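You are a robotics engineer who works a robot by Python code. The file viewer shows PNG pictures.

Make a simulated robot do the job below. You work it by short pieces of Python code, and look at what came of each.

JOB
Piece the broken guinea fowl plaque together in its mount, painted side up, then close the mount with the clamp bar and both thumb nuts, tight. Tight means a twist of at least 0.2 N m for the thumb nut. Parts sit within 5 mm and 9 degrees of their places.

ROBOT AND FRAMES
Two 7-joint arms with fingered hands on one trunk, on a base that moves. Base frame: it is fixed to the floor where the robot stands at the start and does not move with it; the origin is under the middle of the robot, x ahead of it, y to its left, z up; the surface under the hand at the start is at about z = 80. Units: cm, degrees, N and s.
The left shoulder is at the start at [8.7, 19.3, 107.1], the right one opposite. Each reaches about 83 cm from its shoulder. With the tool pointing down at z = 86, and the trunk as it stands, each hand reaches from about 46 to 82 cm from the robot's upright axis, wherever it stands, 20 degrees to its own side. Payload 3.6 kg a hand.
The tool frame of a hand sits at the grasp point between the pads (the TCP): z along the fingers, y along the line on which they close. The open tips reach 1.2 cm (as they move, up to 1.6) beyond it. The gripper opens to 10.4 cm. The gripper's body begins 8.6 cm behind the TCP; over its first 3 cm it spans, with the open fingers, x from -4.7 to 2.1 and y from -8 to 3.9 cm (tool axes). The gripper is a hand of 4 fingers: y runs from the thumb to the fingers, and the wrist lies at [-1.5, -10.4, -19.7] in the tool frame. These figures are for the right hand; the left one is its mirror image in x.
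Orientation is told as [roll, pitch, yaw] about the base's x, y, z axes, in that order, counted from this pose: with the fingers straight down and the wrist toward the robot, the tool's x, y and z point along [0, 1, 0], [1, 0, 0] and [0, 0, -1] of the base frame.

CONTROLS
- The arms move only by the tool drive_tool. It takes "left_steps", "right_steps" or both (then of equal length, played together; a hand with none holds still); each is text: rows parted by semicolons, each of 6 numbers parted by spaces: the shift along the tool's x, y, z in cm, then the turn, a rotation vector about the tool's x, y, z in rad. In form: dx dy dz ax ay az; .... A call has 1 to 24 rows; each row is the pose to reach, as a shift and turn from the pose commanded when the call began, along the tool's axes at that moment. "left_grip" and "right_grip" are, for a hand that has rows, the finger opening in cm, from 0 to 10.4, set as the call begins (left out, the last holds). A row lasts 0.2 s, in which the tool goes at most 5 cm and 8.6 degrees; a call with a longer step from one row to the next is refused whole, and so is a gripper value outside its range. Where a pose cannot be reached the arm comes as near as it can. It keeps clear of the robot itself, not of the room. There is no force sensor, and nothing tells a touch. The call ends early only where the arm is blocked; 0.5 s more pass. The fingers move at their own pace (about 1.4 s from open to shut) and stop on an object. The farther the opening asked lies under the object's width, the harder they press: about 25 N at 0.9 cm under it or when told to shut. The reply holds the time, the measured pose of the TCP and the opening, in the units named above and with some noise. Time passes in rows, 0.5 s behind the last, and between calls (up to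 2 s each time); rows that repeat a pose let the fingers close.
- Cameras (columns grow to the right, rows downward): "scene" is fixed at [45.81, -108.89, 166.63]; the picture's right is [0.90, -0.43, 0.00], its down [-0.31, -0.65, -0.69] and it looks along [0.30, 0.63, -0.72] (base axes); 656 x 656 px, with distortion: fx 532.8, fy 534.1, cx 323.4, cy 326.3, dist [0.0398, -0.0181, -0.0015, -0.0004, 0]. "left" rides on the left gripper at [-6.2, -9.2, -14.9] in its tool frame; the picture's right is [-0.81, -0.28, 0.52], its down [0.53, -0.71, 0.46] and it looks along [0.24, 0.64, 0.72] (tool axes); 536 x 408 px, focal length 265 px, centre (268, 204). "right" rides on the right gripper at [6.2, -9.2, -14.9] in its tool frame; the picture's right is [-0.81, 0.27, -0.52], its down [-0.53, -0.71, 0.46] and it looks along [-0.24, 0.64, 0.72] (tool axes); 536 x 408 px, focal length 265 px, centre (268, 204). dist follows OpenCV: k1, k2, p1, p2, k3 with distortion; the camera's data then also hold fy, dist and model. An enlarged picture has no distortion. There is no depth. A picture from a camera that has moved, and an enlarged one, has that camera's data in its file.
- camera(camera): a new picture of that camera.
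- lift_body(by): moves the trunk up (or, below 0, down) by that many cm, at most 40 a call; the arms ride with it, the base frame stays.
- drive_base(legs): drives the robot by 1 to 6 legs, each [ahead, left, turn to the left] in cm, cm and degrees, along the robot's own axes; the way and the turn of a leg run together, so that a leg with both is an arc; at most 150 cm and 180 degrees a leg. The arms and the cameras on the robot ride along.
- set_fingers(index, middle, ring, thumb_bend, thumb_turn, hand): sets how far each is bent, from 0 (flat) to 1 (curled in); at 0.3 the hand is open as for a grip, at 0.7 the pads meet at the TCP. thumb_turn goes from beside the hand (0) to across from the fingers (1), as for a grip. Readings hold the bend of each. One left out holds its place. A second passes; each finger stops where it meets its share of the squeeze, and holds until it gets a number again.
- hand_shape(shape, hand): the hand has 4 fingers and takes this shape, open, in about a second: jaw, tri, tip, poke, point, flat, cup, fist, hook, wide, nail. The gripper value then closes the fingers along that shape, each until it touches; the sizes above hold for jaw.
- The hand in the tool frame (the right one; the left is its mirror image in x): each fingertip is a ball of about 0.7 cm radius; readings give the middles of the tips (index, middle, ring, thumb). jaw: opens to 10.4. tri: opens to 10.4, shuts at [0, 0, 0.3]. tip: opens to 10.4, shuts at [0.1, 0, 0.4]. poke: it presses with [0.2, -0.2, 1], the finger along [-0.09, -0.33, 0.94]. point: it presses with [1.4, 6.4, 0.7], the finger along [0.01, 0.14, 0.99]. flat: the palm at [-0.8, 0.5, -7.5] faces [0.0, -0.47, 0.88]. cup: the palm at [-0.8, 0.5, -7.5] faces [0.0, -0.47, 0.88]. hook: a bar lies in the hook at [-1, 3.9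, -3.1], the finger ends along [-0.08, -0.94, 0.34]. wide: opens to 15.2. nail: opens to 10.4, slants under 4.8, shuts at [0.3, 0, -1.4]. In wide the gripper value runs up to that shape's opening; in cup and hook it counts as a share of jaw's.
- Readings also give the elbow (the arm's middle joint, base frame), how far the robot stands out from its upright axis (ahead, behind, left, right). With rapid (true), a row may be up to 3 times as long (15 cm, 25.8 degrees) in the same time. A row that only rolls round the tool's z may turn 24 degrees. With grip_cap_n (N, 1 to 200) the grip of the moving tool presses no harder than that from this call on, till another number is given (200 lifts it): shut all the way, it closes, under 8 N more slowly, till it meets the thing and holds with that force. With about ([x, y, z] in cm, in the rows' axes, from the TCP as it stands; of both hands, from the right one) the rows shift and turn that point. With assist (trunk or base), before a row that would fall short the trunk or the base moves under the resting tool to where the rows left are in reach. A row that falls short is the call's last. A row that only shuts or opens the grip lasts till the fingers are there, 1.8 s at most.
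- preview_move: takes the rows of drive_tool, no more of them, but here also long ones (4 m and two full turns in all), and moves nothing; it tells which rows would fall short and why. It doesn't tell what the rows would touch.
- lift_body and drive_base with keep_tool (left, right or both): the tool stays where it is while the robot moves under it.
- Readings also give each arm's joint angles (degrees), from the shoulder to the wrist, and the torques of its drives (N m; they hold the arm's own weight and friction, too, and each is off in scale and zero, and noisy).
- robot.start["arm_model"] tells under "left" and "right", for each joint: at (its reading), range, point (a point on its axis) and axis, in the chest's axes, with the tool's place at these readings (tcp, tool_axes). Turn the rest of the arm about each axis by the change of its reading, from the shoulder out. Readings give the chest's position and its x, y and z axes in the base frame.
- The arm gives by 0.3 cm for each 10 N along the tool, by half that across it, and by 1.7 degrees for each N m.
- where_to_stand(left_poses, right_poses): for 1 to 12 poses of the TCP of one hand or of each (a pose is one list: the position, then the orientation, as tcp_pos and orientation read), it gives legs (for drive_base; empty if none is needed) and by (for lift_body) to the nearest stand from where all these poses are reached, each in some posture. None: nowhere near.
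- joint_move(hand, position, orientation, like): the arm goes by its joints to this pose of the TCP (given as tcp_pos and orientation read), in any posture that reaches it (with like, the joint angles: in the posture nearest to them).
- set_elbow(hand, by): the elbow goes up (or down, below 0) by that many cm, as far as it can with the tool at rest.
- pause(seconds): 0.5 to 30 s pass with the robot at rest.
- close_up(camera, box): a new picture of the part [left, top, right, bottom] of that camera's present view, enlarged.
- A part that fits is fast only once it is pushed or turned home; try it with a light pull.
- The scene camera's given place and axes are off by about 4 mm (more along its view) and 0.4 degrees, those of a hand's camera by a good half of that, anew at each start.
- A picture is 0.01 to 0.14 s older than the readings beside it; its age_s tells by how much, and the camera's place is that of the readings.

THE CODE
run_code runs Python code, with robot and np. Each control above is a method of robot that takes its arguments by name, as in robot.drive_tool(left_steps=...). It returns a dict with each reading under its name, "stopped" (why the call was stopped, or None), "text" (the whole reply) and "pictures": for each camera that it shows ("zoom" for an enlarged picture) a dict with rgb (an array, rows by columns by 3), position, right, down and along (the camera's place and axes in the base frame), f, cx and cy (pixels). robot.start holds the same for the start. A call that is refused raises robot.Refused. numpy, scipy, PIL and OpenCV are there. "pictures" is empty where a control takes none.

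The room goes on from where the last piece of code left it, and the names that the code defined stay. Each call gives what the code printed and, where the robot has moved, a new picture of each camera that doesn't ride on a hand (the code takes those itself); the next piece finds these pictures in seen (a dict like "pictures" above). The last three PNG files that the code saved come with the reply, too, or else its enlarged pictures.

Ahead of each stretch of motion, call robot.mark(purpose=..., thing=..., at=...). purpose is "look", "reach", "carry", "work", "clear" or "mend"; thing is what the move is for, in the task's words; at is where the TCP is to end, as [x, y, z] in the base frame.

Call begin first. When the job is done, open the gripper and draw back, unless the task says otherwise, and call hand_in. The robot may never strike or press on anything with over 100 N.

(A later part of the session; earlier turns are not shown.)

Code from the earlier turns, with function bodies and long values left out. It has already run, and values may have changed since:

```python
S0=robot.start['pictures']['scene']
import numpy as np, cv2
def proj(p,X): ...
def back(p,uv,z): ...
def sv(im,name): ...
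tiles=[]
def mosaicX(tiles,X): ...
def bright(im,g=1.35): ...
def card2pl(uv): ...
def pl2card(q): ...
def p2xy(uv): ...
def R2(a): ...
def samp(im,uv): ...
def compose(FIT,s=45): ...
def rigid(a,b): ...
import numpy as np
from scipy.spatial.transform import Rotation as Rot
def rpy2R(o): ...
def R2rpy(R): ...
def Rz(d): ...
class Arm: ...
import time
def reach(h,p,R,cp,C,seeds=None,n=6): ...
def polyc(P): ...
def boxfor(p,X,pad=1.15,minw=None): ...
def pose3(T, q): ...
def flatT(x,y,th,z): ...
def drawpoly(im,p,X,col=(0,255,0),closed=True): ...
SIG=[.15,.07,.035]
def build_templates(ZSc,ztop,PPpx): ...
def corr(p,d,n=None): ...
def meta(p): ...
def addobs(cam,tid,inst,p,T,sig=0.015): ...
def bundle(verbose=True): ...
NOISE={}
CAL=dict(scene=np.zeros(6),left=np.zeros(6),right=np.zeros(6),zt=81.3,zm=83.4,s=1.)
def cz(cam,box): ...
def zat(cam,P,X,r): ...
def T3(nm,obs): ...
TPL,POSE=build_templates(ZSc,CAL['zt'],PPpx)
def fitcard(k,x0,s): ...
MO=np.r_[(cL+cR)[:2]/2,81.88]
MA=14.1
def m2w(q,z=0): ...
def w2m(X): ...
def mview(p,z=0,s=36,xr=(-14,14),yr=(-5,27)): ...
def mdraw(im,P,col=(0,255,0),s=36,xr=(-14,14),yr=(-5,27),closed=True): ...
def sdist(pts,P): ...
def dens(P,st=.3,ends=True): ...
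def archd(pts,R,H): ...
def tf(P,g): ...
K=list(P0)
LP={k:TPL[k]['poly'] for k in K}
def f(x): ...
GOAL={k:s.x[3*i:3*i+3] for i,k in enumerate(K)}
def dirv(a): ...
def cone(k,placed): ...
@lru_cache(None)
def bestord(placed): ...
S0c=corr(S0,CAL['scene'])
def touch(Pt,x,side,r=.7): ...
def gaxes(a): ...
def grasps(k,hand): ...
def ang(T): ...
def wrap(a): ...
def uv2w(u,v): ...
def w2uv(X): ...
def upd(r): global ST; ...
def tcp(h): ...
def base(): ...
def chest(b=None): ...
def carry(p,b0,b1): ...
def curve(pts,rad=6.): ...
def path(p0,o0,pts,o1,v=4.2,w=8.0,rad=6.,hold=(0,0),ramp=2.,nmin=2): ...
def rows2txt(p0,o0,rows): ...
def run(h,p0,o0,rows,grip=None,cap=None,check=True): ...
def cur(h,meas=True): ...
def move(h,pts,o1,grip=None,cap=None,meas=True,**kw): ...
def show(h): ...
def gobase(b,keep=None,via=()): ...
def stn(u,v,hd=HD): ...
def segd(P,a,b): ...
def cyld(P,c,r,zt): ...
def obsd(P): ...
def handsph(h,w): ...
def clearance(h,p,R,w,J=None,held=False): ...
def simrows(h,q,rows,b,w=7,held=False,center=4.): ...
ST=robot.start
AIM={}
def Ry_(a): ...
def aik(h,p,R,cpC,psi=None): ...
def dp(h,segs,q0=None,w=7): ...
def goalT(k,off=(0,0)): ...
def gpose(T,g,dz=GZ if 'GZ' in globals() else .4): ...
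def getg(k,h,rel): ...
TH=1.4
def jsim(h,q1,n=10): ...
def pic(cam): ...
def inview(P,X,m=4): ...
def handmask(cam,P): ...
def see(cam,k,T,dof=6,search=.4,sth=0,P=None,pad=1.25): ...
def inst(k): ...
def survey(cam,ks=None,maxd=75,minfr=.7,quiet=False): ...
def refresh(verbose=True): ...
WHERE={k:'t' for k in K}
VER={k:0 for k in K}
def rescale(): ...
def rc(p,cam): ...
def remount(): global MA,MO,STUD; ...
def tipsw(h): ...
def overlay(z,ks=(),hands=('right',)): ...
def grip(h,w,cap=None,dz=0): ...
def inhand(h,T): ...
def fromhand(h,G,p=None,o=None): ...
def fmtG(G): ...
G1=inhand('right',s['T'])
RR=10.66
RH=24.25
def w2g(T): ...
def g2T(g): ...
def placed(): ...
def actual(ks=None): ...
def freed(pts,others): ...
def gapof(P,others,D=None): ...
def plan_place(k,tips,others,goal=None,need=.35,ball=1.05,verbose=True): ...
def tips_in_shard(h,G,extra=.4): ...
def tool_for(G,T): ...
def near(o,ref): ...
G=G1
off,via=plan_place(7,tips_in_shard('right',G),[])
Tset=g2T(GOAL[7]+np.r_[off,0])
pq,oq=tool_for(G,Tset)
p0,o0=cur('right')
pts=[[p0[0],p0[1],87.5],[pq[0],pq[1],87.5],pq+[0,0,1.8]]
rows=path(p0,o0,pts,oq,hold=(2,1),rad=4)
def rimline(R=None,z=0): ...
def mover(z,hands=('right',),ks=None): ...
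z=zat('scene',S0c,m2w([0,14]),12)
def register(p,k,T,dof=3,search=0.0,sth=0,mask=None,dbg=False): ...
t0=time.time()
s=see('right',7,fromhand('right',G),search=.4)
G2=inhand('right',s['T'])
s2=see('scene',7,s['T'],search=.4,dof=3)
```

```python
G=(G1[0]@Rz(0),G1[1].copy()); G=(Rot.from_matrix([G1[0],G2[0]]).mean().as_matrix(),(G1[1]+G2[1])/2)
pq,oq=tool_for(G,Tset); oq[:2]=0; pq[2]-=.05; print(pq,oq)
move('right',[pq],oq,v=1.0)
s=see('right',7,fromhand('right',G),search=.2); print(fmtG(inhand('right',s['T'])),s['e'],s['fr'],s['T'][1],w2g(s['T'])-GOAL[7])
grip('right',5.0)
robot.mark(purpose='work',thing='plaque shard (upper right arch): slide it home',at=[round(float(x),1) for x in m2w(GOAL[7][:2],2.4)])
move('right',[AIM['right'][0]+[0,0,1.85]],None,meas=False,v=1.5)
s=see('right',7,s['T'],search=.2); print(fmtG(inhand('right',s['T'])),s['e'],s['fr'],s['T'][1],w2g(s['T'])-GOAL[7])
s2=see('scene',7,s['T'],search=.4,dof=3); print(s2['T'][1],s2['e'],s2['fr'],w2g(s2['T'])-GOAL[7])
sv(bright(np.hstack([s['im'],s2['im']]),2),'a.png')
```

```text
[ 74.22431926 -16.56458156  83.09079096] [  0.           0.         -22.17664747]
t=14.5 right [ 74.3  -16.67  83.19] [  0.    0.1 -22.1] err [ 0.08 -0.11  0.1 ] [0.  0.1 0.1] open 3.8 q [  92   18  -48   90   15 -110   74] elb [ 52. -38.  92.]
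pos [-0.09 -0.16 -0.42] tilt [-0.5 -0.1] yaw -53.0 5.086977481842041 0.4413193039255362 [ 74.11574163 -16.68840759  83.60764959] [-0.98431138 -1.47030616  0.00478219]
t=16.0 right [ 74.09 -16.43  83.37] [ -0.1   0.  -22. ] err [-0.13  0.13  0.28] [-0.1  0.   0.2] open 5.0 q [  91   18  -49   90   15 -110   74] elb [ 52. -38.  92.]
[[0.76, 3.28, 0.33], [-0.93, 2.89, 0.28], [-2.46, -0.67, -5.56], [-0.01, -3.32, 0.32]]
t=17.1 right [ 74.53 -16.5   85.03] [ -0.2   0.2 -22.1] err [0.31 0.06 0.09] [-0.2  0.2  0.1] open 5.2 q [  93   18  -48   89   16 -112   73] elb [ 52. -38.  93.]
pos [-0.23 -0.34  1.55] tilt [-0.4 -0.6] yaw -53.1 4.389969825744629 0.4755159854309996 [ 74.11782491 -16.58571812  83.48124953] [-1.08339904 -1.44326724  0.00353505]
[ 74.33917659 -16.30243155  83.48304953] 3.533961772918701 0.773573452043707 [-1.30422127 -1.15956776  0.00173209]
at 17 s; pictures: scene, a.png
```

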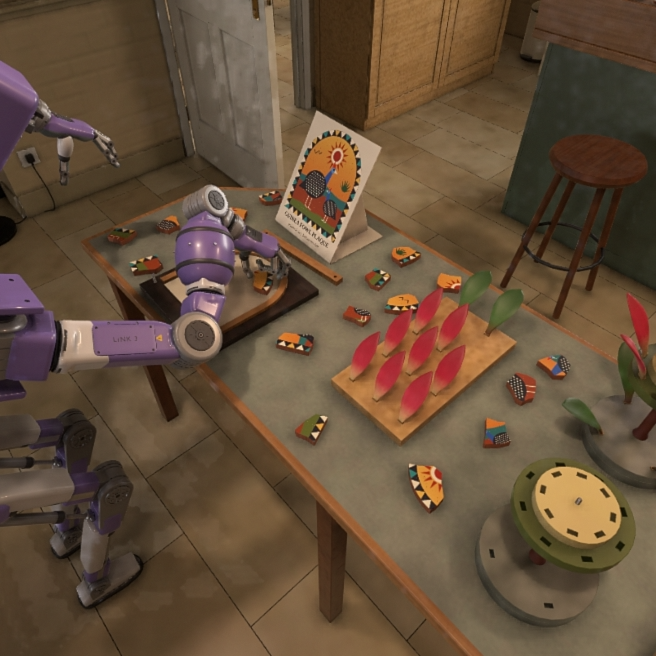

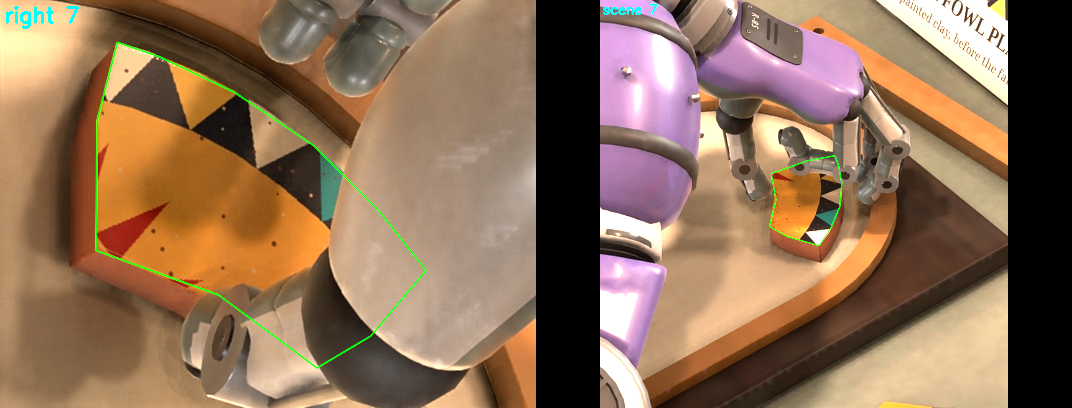

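```python
def mpatch(ps,c,r=2.6,s=24,z=0):
    v,u=np.mgrid[0:int(2*r*s),0:int(2*r*s)]; Q=np.stack([c[0]-r+(u+.5)/s,c[1]+r-(v+.5)/s],-1); return mosaicX(ps,m2w(Q,z))
MPTS=[(13,-3.2),(12.5,0),(13.3,26.3),(-13.3,26.3),(-13,-3.2),(-12.5,0)]
def mount_check(verbose=True):
    tl=[rc(t,'scene') for t in tiles[:]]; out=[]
    for c in MPTS:
        X=m2w(c); tt=[t for t in tl if inview(t,X[None],m=-150)]; a=mpatch(tt,c); b=mpatch([zat('scene',S0c,X,4)],c)
        f=lambda im:(lambda g:g-cv2.GaussianBlur(g,(0,0),8))(cv2.GaussianBlur(np.log(im.astype(np.float32).mean(2)+10),(0,0),1))
        try:
            cc,Wm=cv2.findTransformECC(f(a),f(b),np.eye(2,3,dtype=np.float32),cv2.MOTION_TRANSLATION,(3,50,1e-4),None,1); out.append((c,round(cc,2),round(Wm[0,2]/24,2),round(-Wm[1,2]/24,2)))
        except cv2.error: pass
    if verbose: print('mount shift',[(c,float(a),float(x),float(y)) for c,a,x,y in out if a>.8])
    return out
mount_check()
tl=[rc(t,'scene') for t in tiles]
ims=[]
for z,nm in ((0,'floor'),(.9,'rim')):
    im=mview(tl,z); a=np.linspace(0,np.pi,60); cy=RH-RR
    for R in ((10.52,) if z==0 else (RR,RR+1.5)): mdraw(im,np.vstack([[R,0],np.stack([R*np.cos(a),cy+R*np.sin(a)],1),[-R,0]]),(0,0,255))
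    ims.append(im)
sv(np.hstack(ims)[:,18:-18],'a.png')
```

```text
mount shift [((13.3, 26.3), 0.98, -0.009999999776482582, -0.009999999776482582), ((-13, -3.2), 0.92, -0.0, -0.009999999776482582), ((-12.5, 0), 0.95, -0.009999999776482582, -0.009999999776482582)]
at 17 s; pictures: a.png
```

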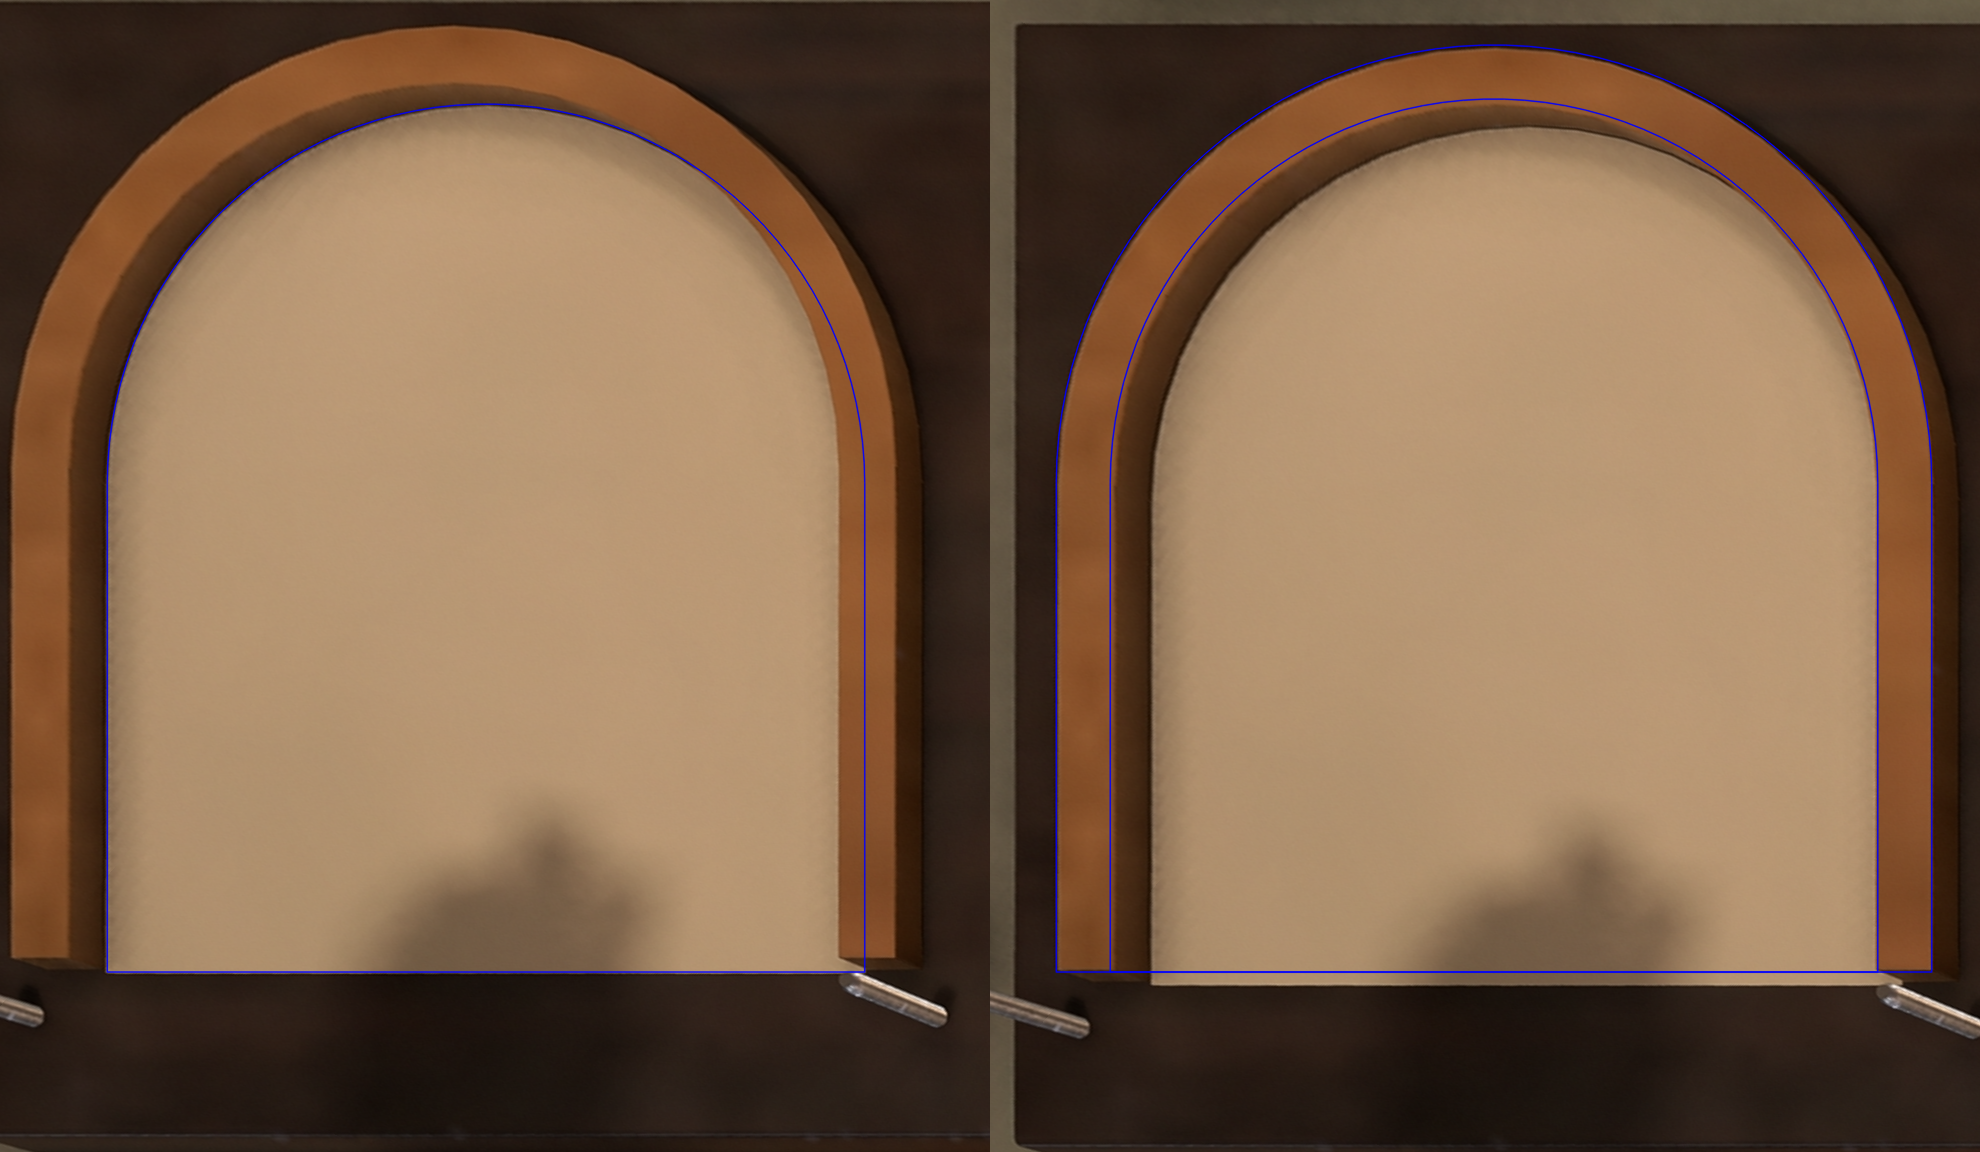

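```python
RR,RH=10.62,24.16
MREF=np.array([[-10.5,0],[10.5,0],[0,24.]]); MPX=proj(rc(S0,'scene'),m2w(MREF+[.03,0]))
def remount():
    global MO,MA,S0c
    S0c=rc(S0,'scene'); z=CAL['zm']-TH; X=back(S0c,MPX,z); th,t=rigid(MREF,X[:,:2]); MO=np.r_[t,z]; MA=np.degrees(th)+90
src=open('ba.py').read().replace("(x[19]-83.4)/2","(x[19]-x[18]-2.02)/.04").replace("pn=np.array([.05,.05,.05,.05,.05,.05])","pn=np.array([.1,.1,.1,.08,.08,.08])"); open('ba.py','w').write(src); exec(src)
def recal(verbose=False):
    refresh(verbose); rescale(); remount()
WHERE[7]='m'; VER[7]=2; CAL['zm']=83.45
addobs('right',ST['time'],inst(7),s['z'],s['T'],sig=.03); addobs('scene',0,inst(7),s2['z'],s2['T'],sig=.03)
survey('right',[9,10,3,4,8],minfr=.6); survey('left')
recal(True); print(MO,MA,w2g(POSE[7])-GOAL[7],NOISE['right',ST['time']].round(2))
grip('right',1.8)
s=see('right',7,POSE[7],search=.4); print(fmtG(inhand('right',s['T'])),s['e'],s['fr'],s['T'][1]); sv(bright(overlay(s['z']),2),'a.png')
```

```text
right 9?(-0.15,-0.30,dz0.13,-0.1|0.58) 10(-0.07,-0.31,dz0.06,-0.2|0.70)
left 1(-0.04,-0.06,dz-0.06,0.0|0.78) 2(-0.05,-0.05,dz0.02,0.1|0.93) 3(-0.07,-0.03,dz-0.15,0.3|0.87) 4?(-0.08,-0.02,dz-0.10,0.0|0.59) 5(-0.03,-0.04,dz-0.02,-0.0|0.91)
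scene [-0.244 -0.273  0.083  0.293  0.132 -0.225] +- [0.2  0.09 0.28 0.02 0.08 0.08]
left [ 0.118  0.245  0.211 -0.127  0.085 -0.258] +- [0.14 0.11 0.12 0.08 0.1  0.1 ]
right [-0.049  0.049  0.19  -0.054 -0.086  0.008] +- [0.1  0.1  0.11 0.08 0.08 0.1 ]
zt,zm,s [81.2271 83.2976  0.9994] [0.057 0.039 0.002] rms 0.16 worst 0.3 noise rms [0.049 0.057 0.03  0.01  0.021 0.032]
[ 55.21350636 -16.74938268  81.89763244] 14.081328690506751 [-1.36043116 -1.14691208  0.00346178] [ 0.11  0.08 -0.03  0.02  0.01  0.03]
t=18.3 right [ 74.52 -16.49  85.01] [ -0.2   0.2 -22.1] err [0.3  0.07 0.07] [-0.2  0.2  0.1] open 1.79 q [  93   18  -48   89   16 -112   73] elb [ 52. -38.  93.]
[[0.91, 1.52, 0.38], [-0.9, 1.47, 0.48], [-2.51, -0.66, -5.44], [-0.03, -1.67, 0.36]]
pos [-0.11 -0.39  1.79] tilt [-0.5 -0.2] yaw -53.0 6.268548965454102 0.36038041278834476 [ 74.10931523 -16.45284001  83.22046289]
at 18 s; pictures: scene, a.png
```

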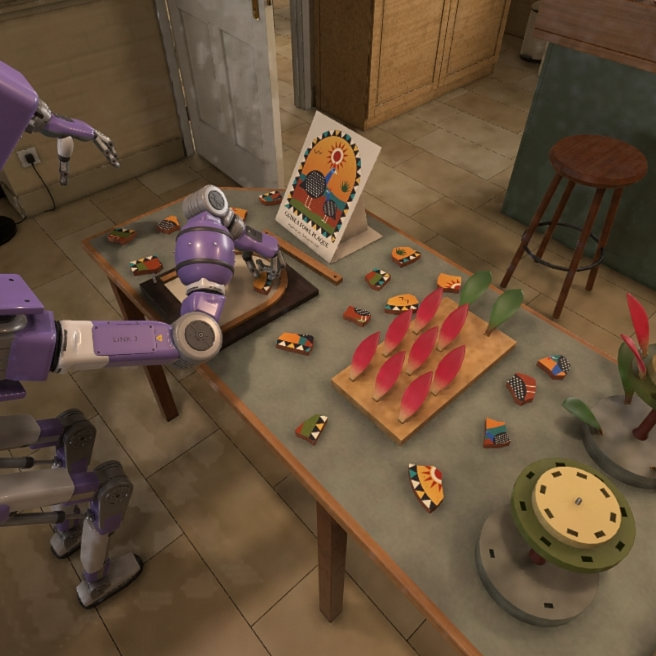

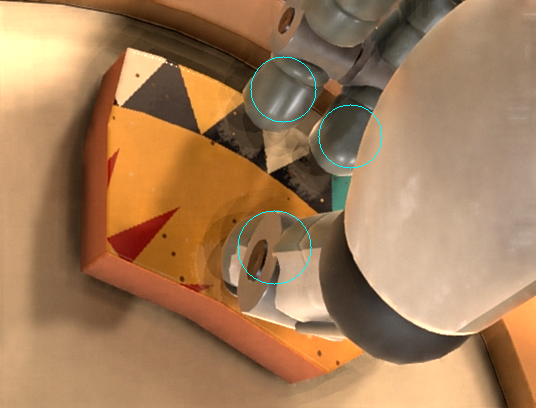

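```python
src=open('ba.py').read().replace("    for j in range(21): S[M+j,j]=1\n","    for j in range(21): S[M+j,j]=1\n    S[M+19,18]=1\n"); open('ba.py','w').write(src); exec(src)
recal(True); print(MO,MA,w2g(POSE[7])-GOAL[7]); print({k:v.round(2).tolist() for k,v in NOISE.items()})
s=see('right',7,POSE[7],search=.2); print(fmtG(inhand('right',s['T'])),s['e'],s['fr'],s['T'][1])
z=zat('right',pic('right'),tipsw('right')[:2].mean(0),1.6); sv(bright(overlay(z),2),'a.png')
z=zat('scene',S0c,tcp('right')[0],3); sv(bright(overlay(z,[7]),1.6),'b.png')
```

```text
scene [-0.286 -0.478  0.1    0.293  0.13  -0.226] +- [0.2  0.15 0.28 0.02 0.08 0.08]
left [ 0.057  0.088  0.071 -0.135  0.084 -0.257] +- [0.14 0.14 0.15 0.08 0.1  0.1 ]
right [ 0.079 -0.062  0.056 -0.063 -0.102 -0.007] +- [0.13 0.12 0.13 0.08 0.08 0.1 ]
zt,zm,s [81.5267 83.5735  0.9979] [0.173 0.173 0.003] rms 0.16 worst 0.3 noise rms [0.036 0.063 0.022 0.01  0.019 0.031]
[ 55.22053528 -16.75068471  82.17346372] 14.078776391400098 [-1.35240582 -1.12578507  0.00316727]
{('left', 0): [-0.01, -0.08, -0.05, -0.0, 0.01, 0.06], ('right', 0): [-0.05, -0.11, 0.01, -0.01, 0.03, -0.0], ('left', 3.8): [-0.01, 0.04, 0.01, 0.02, -0.0, -0.04], ('right', 3.8): [0.02, -0.03, 0.01, -0.01, -0.04, -0.02], ('right', 6.0): [-0.02, 0.03, 0.01, 0.01, 0.0, 0.0], ('left', 17.1): [-0.01, 0.04, 0.02, 0.01, -0.01, -0.04], ('right', 17.1): [0.08, 0.08, -0.01, 0.01, -0.0, 0.01], ('right', 7.5): [-0.0, 0.0, -0.01, -0.0, -0.0, 0.0]}
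pos [-0.11 -0.39  1.52] tilt [-0.4 -0.6] yaw -53.1 6.253936290740967 0.339133953864832 [ 74.11209793 -16.44846977  83.4919574 ]
at 18 s; pictures: a.png, b.png
```

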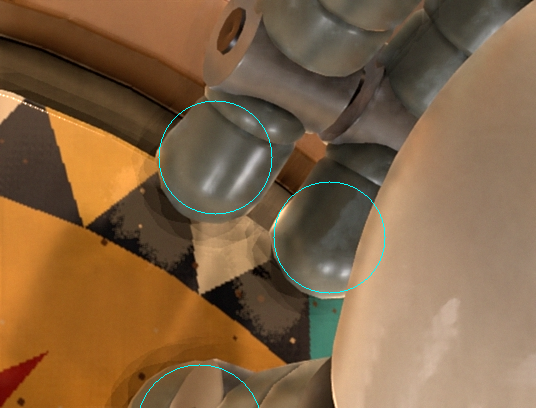

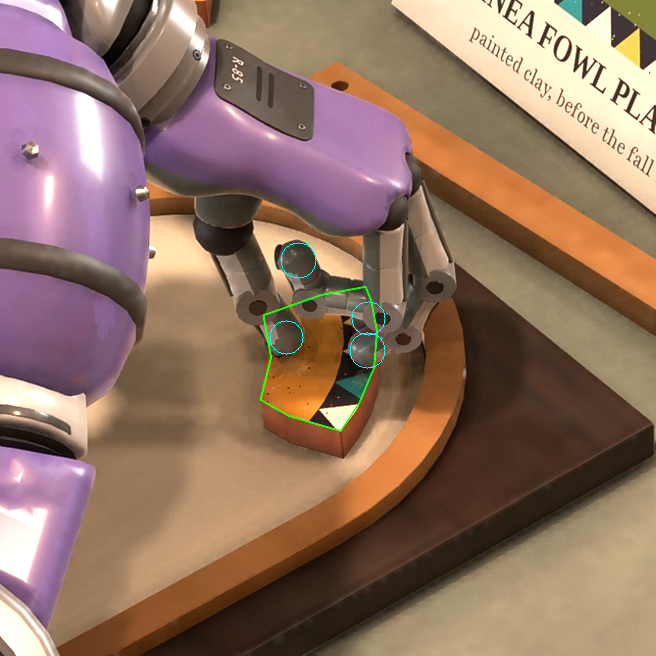

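```python
def mvec(d): return Rz(MA-90)@np.r_[d,0]
h='right'; p0,o0=cur(h); R=rpy2R(o0); Gs=inhand(h,s['T'])
pa=p0+R@np.array([Gs[1][0],Gs[1][1]+.08,0])-[0,0,.58]
d=GOAL[7]-w2g(POSE[7]); pb=pa+mvec(d[:2])
rows=[(pa+[0,0,.3],o0),(pa,o0)]+path(pa,o0,[pb],o0+[0,0,np.degrees(d[2])],v=.6)
run(h,p0,o0,rows); show(h); print(ST['right_fingertips'])
Tg=g2T(GOAL[7])
s=see('right',7,Tg,search=1.0); print(fmtG(inhand('right',s['T'])),s['e'],s['fr'],s['T'][1],w2g(s['T'])-GOAL[7])
s2=see('scene',7,Tg,search=1.0,dof=3); print(s2['T'][1],s2['e'],s2['fr'],w2g(s2['T'])-GOAL[7])
sv(bright(np.hstack([s['im'],s2['im']]),2),'a.png')
```

```text
t=20.2 right [ 75.53 -17.42  84.76] [  0.2   0.5 -21.9] err [-0.08  0.09  0.33] [0.4 0.3 0.4] open 1.86 q [  93   19  -47   88   16 -110   72] elb [ 52. -38.  93.]
[[0.83, 1.57, 0.47], [-0.89, 1.69, 0.4], [-2.51, -0.66, -5.44], [-0.05, -1.78, 0.35]]
pos [ 0.35 -1.74  1.25] tilt [-0.3 -0.8] yaw -53.3 3.6871190071105957 0.38486442735734516 [ 74.03317445 -16.43817598  83.52603867] [-1.26238552 -1.28148815  0.004266  ]
[ 74.18286746 -16.33710029  83.57346372] 5.967452049255371 0.3990287333063537 [-1.32401144 -1.11170435  0.00272141]
at 20 s; pictures: scene, a.png
```

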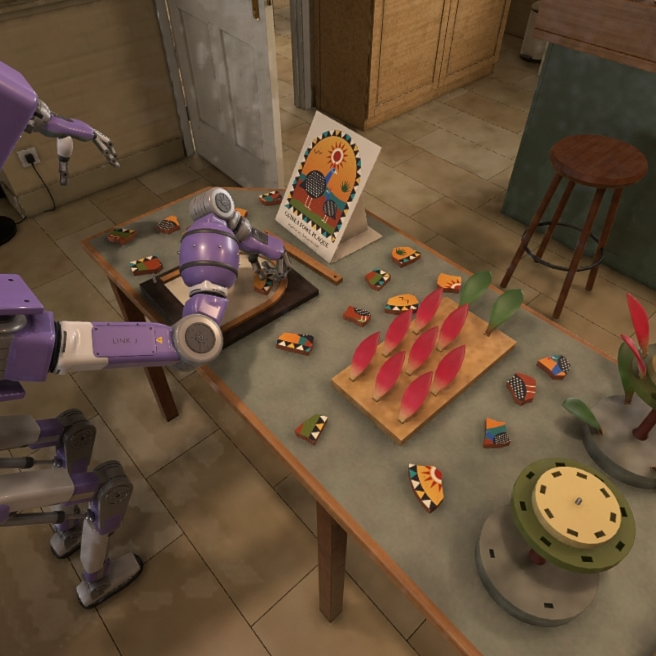

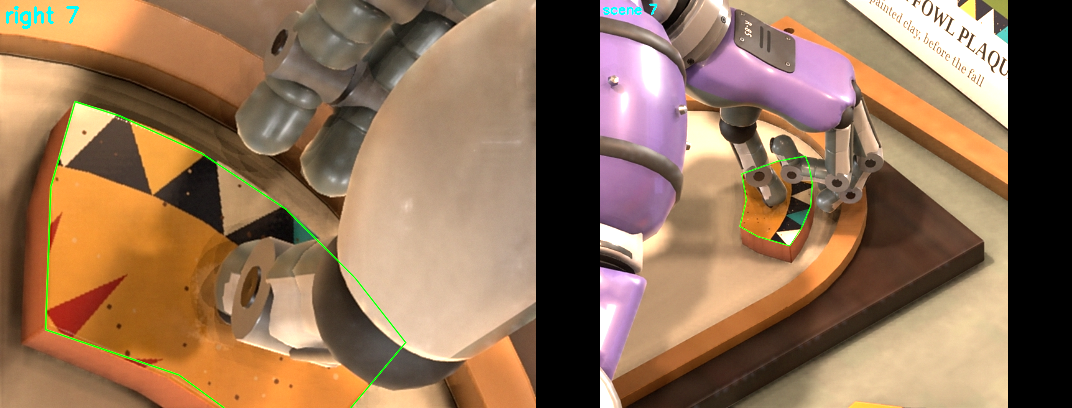

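```python
open('push.py','w').write('''
def fuse(h,w=.35):
    p,o=cur(h); AIM[h]=(AIM[h][0]+w*(p-AIM[h][0]),AIM[h][1]+w*(o-AIM[h][1]))
def go(h,rows,start=None,grip=None,cap=None,w=.35):
    """rows are true poses wanted; start = believed true pose now (default: the tracked aim)"""
    a,ao=AIM[h]; d=np.zeros(3) if start is None else a-start[0]; do=np.zeros(3) if start is None else ao-near(start[1],ao[2])
    run(h,a,ao,[(p+d,o+do) for p,o in rows],grip,cap); show(h); fuse(h,w)
def mv(h,pts,o1=None,start=None,grip=None,cap=None,w=.35,**kw):
    p0,o0=AIM[h] if start is None else (start[0],near(start[1],AIM[h][1][2]))
    go(h,path(p0,o0,pts,o0 if o1 is None else o1,**kw),start,grip,cap,w)
def qs_push(g,r,D,c=2.3,n=12):
    g=np.array(g,float)
    for i in range(n):
        rx,ry=R2(g[2])@r; vx,vy=D/n; den=c*c+rx*rx+ry*ry
        a=((c*c+rx*rx)*vx+rx*ry*vy)/den; b=(rx*ry*vx+(c*c+ry*ry)*vy)/den; g+=[a,b,(rx*b-ry*a)/(c*c)]
    return g
def outline(k,st=.04):
    P=LP[k]; D=dens(P,st,False); e=np.roll(D,-2,0)-np.roll(D,2,0); n=np.stack([e[:,1],-e[:,0]],1); return D,n/np.linalg.norm(n,axis=1)[:,None]
RB=.7
def push_plan(k,g0,g1,others=None,maxang=35,wrot=2.3,verbose=True):
    D,N=outline(k); best=None
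    for r,n in zip(D,N):
        d=tf(r,g1)-tf(r,g0); L=np.linalg.norm(d); nw=R2(g0[2])@n; a=np.degrees(np.arccos(np.clip(-nw@d/L,-1,1)))
        if a>maxang+25: continue
        g=qs_push(g0,r,d); e=np.hypot(np.linalg.norm(g[:2]-g1[:2]),wrot*(g[2]-g1[2])); b1=tf(r+RB*n,g1); b0=tf(r+RB*n,g0)
        c=e+max(0,a-maxang)*.01
        if others is not None: c+=max(0,.85-freed(np.array([b0,b1]),others).min())
        if best is None or c<best['c']: best=dict(c=c,e=e,a=a,b0=b0,b1=b1,n=nw,g=g,r=r)
    if verbose: print('push: contact',best['r'].round(2),'normal angle %.0f'%best['a'],'len %.2f'%np.linalg.norm(best['b1']-best['b0']),'pred err',(best['g']-g1).round(3),'c %.2f'%best['c'])
    return best
def thumb_rows(tip,rows): return [(b-rpy2R(o)@tip,o) for b,o in rows]
def thumbtip(h,w=None): return np.array(ST[h+'_fingertips'][3],float) if w is None else np.array([0,-(w/2+.8),.3])
BZ=1.0; PITCH=-18.
def vfix(h,ks,dof=6,search=.4):
    """true TCP position from shards of known pose seen by the hand camera"""
    p,o=cur(h); ds=[]; ims=[]; P=pic(h)
    for k in ks:
        if not inview(P,POSE[k][1][None]): continue
        s=see(h,k,POSE[k],dof=dof,search=search,P=P)
        if s is None or s['fr']<.25: continue
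        d=POSE[k][1]-s['T'][1]; ds.append(d); ims.append(s['im']); print('  fix',k,d.round(2),round(wrap(ang(POSE[k])-ang(s['T'])),1),round(s['e'],1),round(s['fr'],2))
    return (p+np.mean(ds,0),o),ims
def gerr(k,T=None): d=w2g(T or POSE[k])-GOAL[k]; return np.array([d[0],d[1],np.degrees(d[2])]).round(2)
''')
exec(open('push.py').read())
h='right'; AIM[h]=(AIM[h][0]-np.array([.14,.08,.01]),AIM[h][1]+[.1,.1,.1])
POSE[7]=s2['T']; pl=push_plan(7,w2g(POSE[7]),GOAL[7],[])
d=pl['b1']-pl['b0']; d/=np.linalg.norm(d); tip=thumbtip(h,5.5); p0,o0=AIM[h]
bs=m2w(pl['b0']-d*.55,BZ); bt=p0+rpy2R(o0)@thumbtip(h); o1=np.array([0,PITCH,o0[2]])
b_open=p0+[0,0,.9]+rpy2R(o0)@tip
rows=[(p0+[0,0,.9],o0)]+thumb_rows(tip,path(b_open,o0,[[bs[0],bs[1],b_open[2]],bs],o1,v=1.2,rad=.6,hold=(0,.6)))
for p,o in rows: print(p.round(2),o.round(1),w2m(p+rpy2R(o)@tip).round(2),(p+rpy2R(o)@tip)[2].round(2))
print(robot.preview_move(right_steps=rows2txt(p0,o0,rows))['text'])
```

```text
push: contact [-1.64 -1.32] normal angle 22 len 1.73 pred err [ 0.003 -0.004 -0.002] c 0.01
[ 75.47 -17.59  85.32] [ -0.1   0.3 -22.2] [ 3.64 16.58] 85.04
[ 75.37 -17.39  85.38] [ -0.1  -0.6 -22.2] [ 3.42 16.53] 85.04
[ 75.03 -16.77  85.63] [ -0.1  -4.7 -22.2] [ 2.76 16.38] 85.04
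[ 74.62 -16.05  85.88] [ -0.  -10.8 -22.2] [ 2.01 16.22] 84.91
[ 74.43 -15.85  85.4 ] [ -0.  -16.7 -22.2] [ 1.84 16.18] 84.09
[ 74.4  -15.84  84.79] [  0.  -18.  -22.2] [ 1.84 16.18] 83.4
[ 74.4  -15.84  84.56] [  0.  -18.  -22.2] [ 1.84 16.18] 83.17
every row is in reach
right fingertips at the last pose, as now bent (base frame): [[76.2, -15.7, 84.6], [75.6, -17.3, 84.6], [71.3, -17.2, 89.5], [72.9, -15.3, 83.7]]
at 20 s; pictures: scene
```

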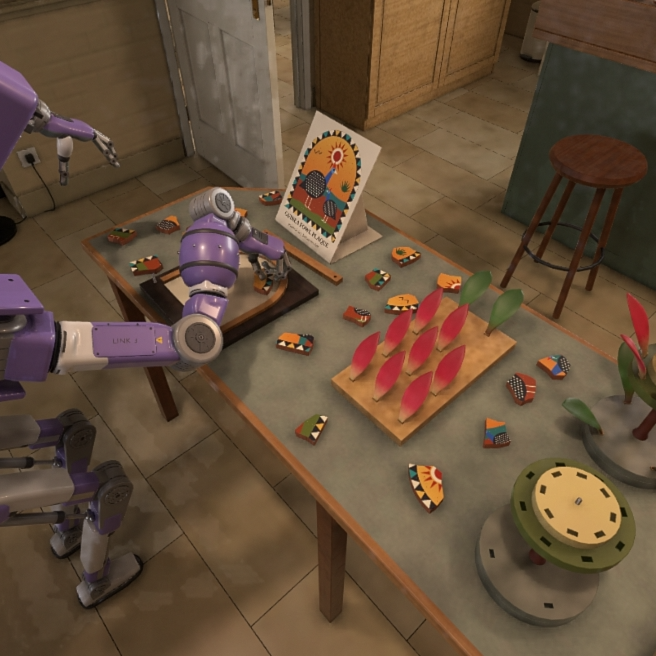

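```python
robot.mark(purpose='mend',thing='plaque shard (upper right arch): push it home by its edge',at=[75.5,-16.9,84.6])
go(h,rows,grip=5.5); print(ST['right_fingertips'])
s2=see('scene',7,POSE[7],dof=3,search=.2); print(gerr(7,s2['T']),s2['e'],s2['fr']); POSE[7]=s2['T']
est,ims=vfix(h,[7]); print('visual - reading',(est[0]-tcp(h)[0]).round(2),'visual - aim',(est[0]-AIM[h][0]).round(2))
z=zat('scene',S0c,tcp('right')[0],3); sv(bright(overlay(z,[7]),1.6),'b.png'); sv(bright(ims[0],1.6),'a.png')
```

```text
t=21.9 right [ 74.38 -15.72  84.49] [ -0.1 -18.1 -22.4] err [-0.02  0.12 -0.07] [-0.1 -0.1 -0.2] open 5.4 q [  92   18  -59   96    0 -111   80] elb [ 51. -38.  92.]
[[0.83, 3.44, 0.35], [-0.92, 3.57, 0.47], [-2.51, -0.66, -5.44], [0.04, -3.52, 0.32]]
[-1.33 -1.12  0.13] 4.0789384841918945 0.7652772157021449
  fix 7 [ 0.03 -0.03 -0.1 ] -0.2 5.9 0.38
visual - reading [ 0.03 -0.03 -0.1 ] visual - aim [ 0.01  0.04 -0.14]
at 22 s; pictures: scene, b.png, a.png
```

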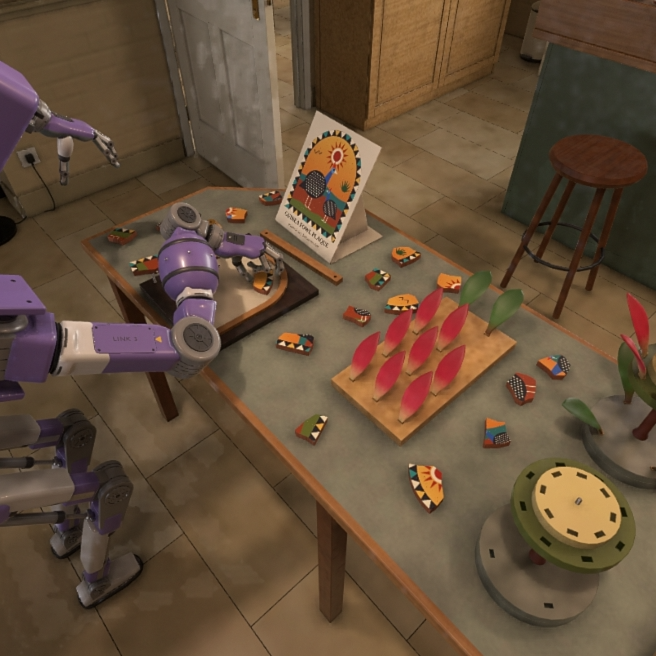

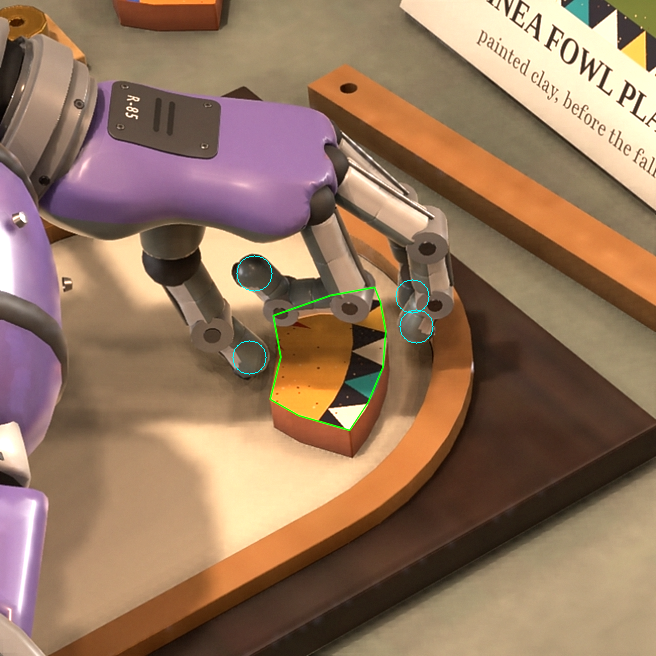

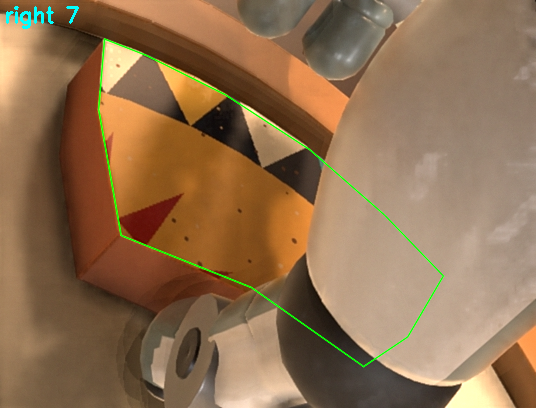

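```python
RB=.75
def do_push(h,k,est,goal=None,over=0.,v=.7):
    g1=GOAL[k] if goal is None else goal
    pl=push_plan(k,w2g(POSE[k]),g1,[P for j,P in actual().items() if j!=k]); tip=thumbtip(h); p0,o0=est; o0=near(o0,AIM[h][1][2]); b=p0+rpy2R(o0)@tip
    d=pl['b1']-pl['b0']; d/=np.linalg.norm(d); gap=(pl['b0']-w2m(b)); print('thumb gap along %.2f across %.2f height %.2f'%(gap@d,np.cross(d,gap),b[2]-MO[2]))
    rows=thumb_rows(tip,path(b,o0,[m2w(pl['b0']-d*min(.12,.4*(gap@d)),BZ),m2w(pl['b1']+d*over,BZ)],o0,v=v,rad=.1))
    go(h,rows,start=(p0,o0),w=0)
    s2=see('scene',k,g2T(g1),dof=3,search=.6); s=see(h,k,g2T(g1),search=.6)
    print('scene',s2 and (gerr(k,s2['T']),round(s2['e'],1),round(s2['fr'],2)),'hand',s and (gerr(k,s['T']),round(s['e'],1),round(s['fr'],2)))
    return s2,s
s2,s=do_push(h,7,est)
sv(bright(np.hstack([s['im'],s2['im']]),1.6),'a.png')
```

```text
push: contact [-1.64 -1.32] normal angle 22 len 1.74 pred err [ 0.004 -0.005 -0.003] c 0.01
thumb gap along 0.52 across -0.15 height 0.82
t=23.4 right [ 76.21 -17.24  84.85] [ -0.2 -18.  -22.5] err [ 0.07 -0.01  0.13] [-0.2  0.  -0.2] open 5.45 q [  92   20  -58   94    1 -108   78] elb [ 52. -39.  92.]
scene (array([-0.1 ,  0.15, -0.23]), 3.8, 0.76) hand (array([0.12, 0.05, 0.02]), 5.4, 0.39)
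at 23 s; pictures: scene, a.png
```

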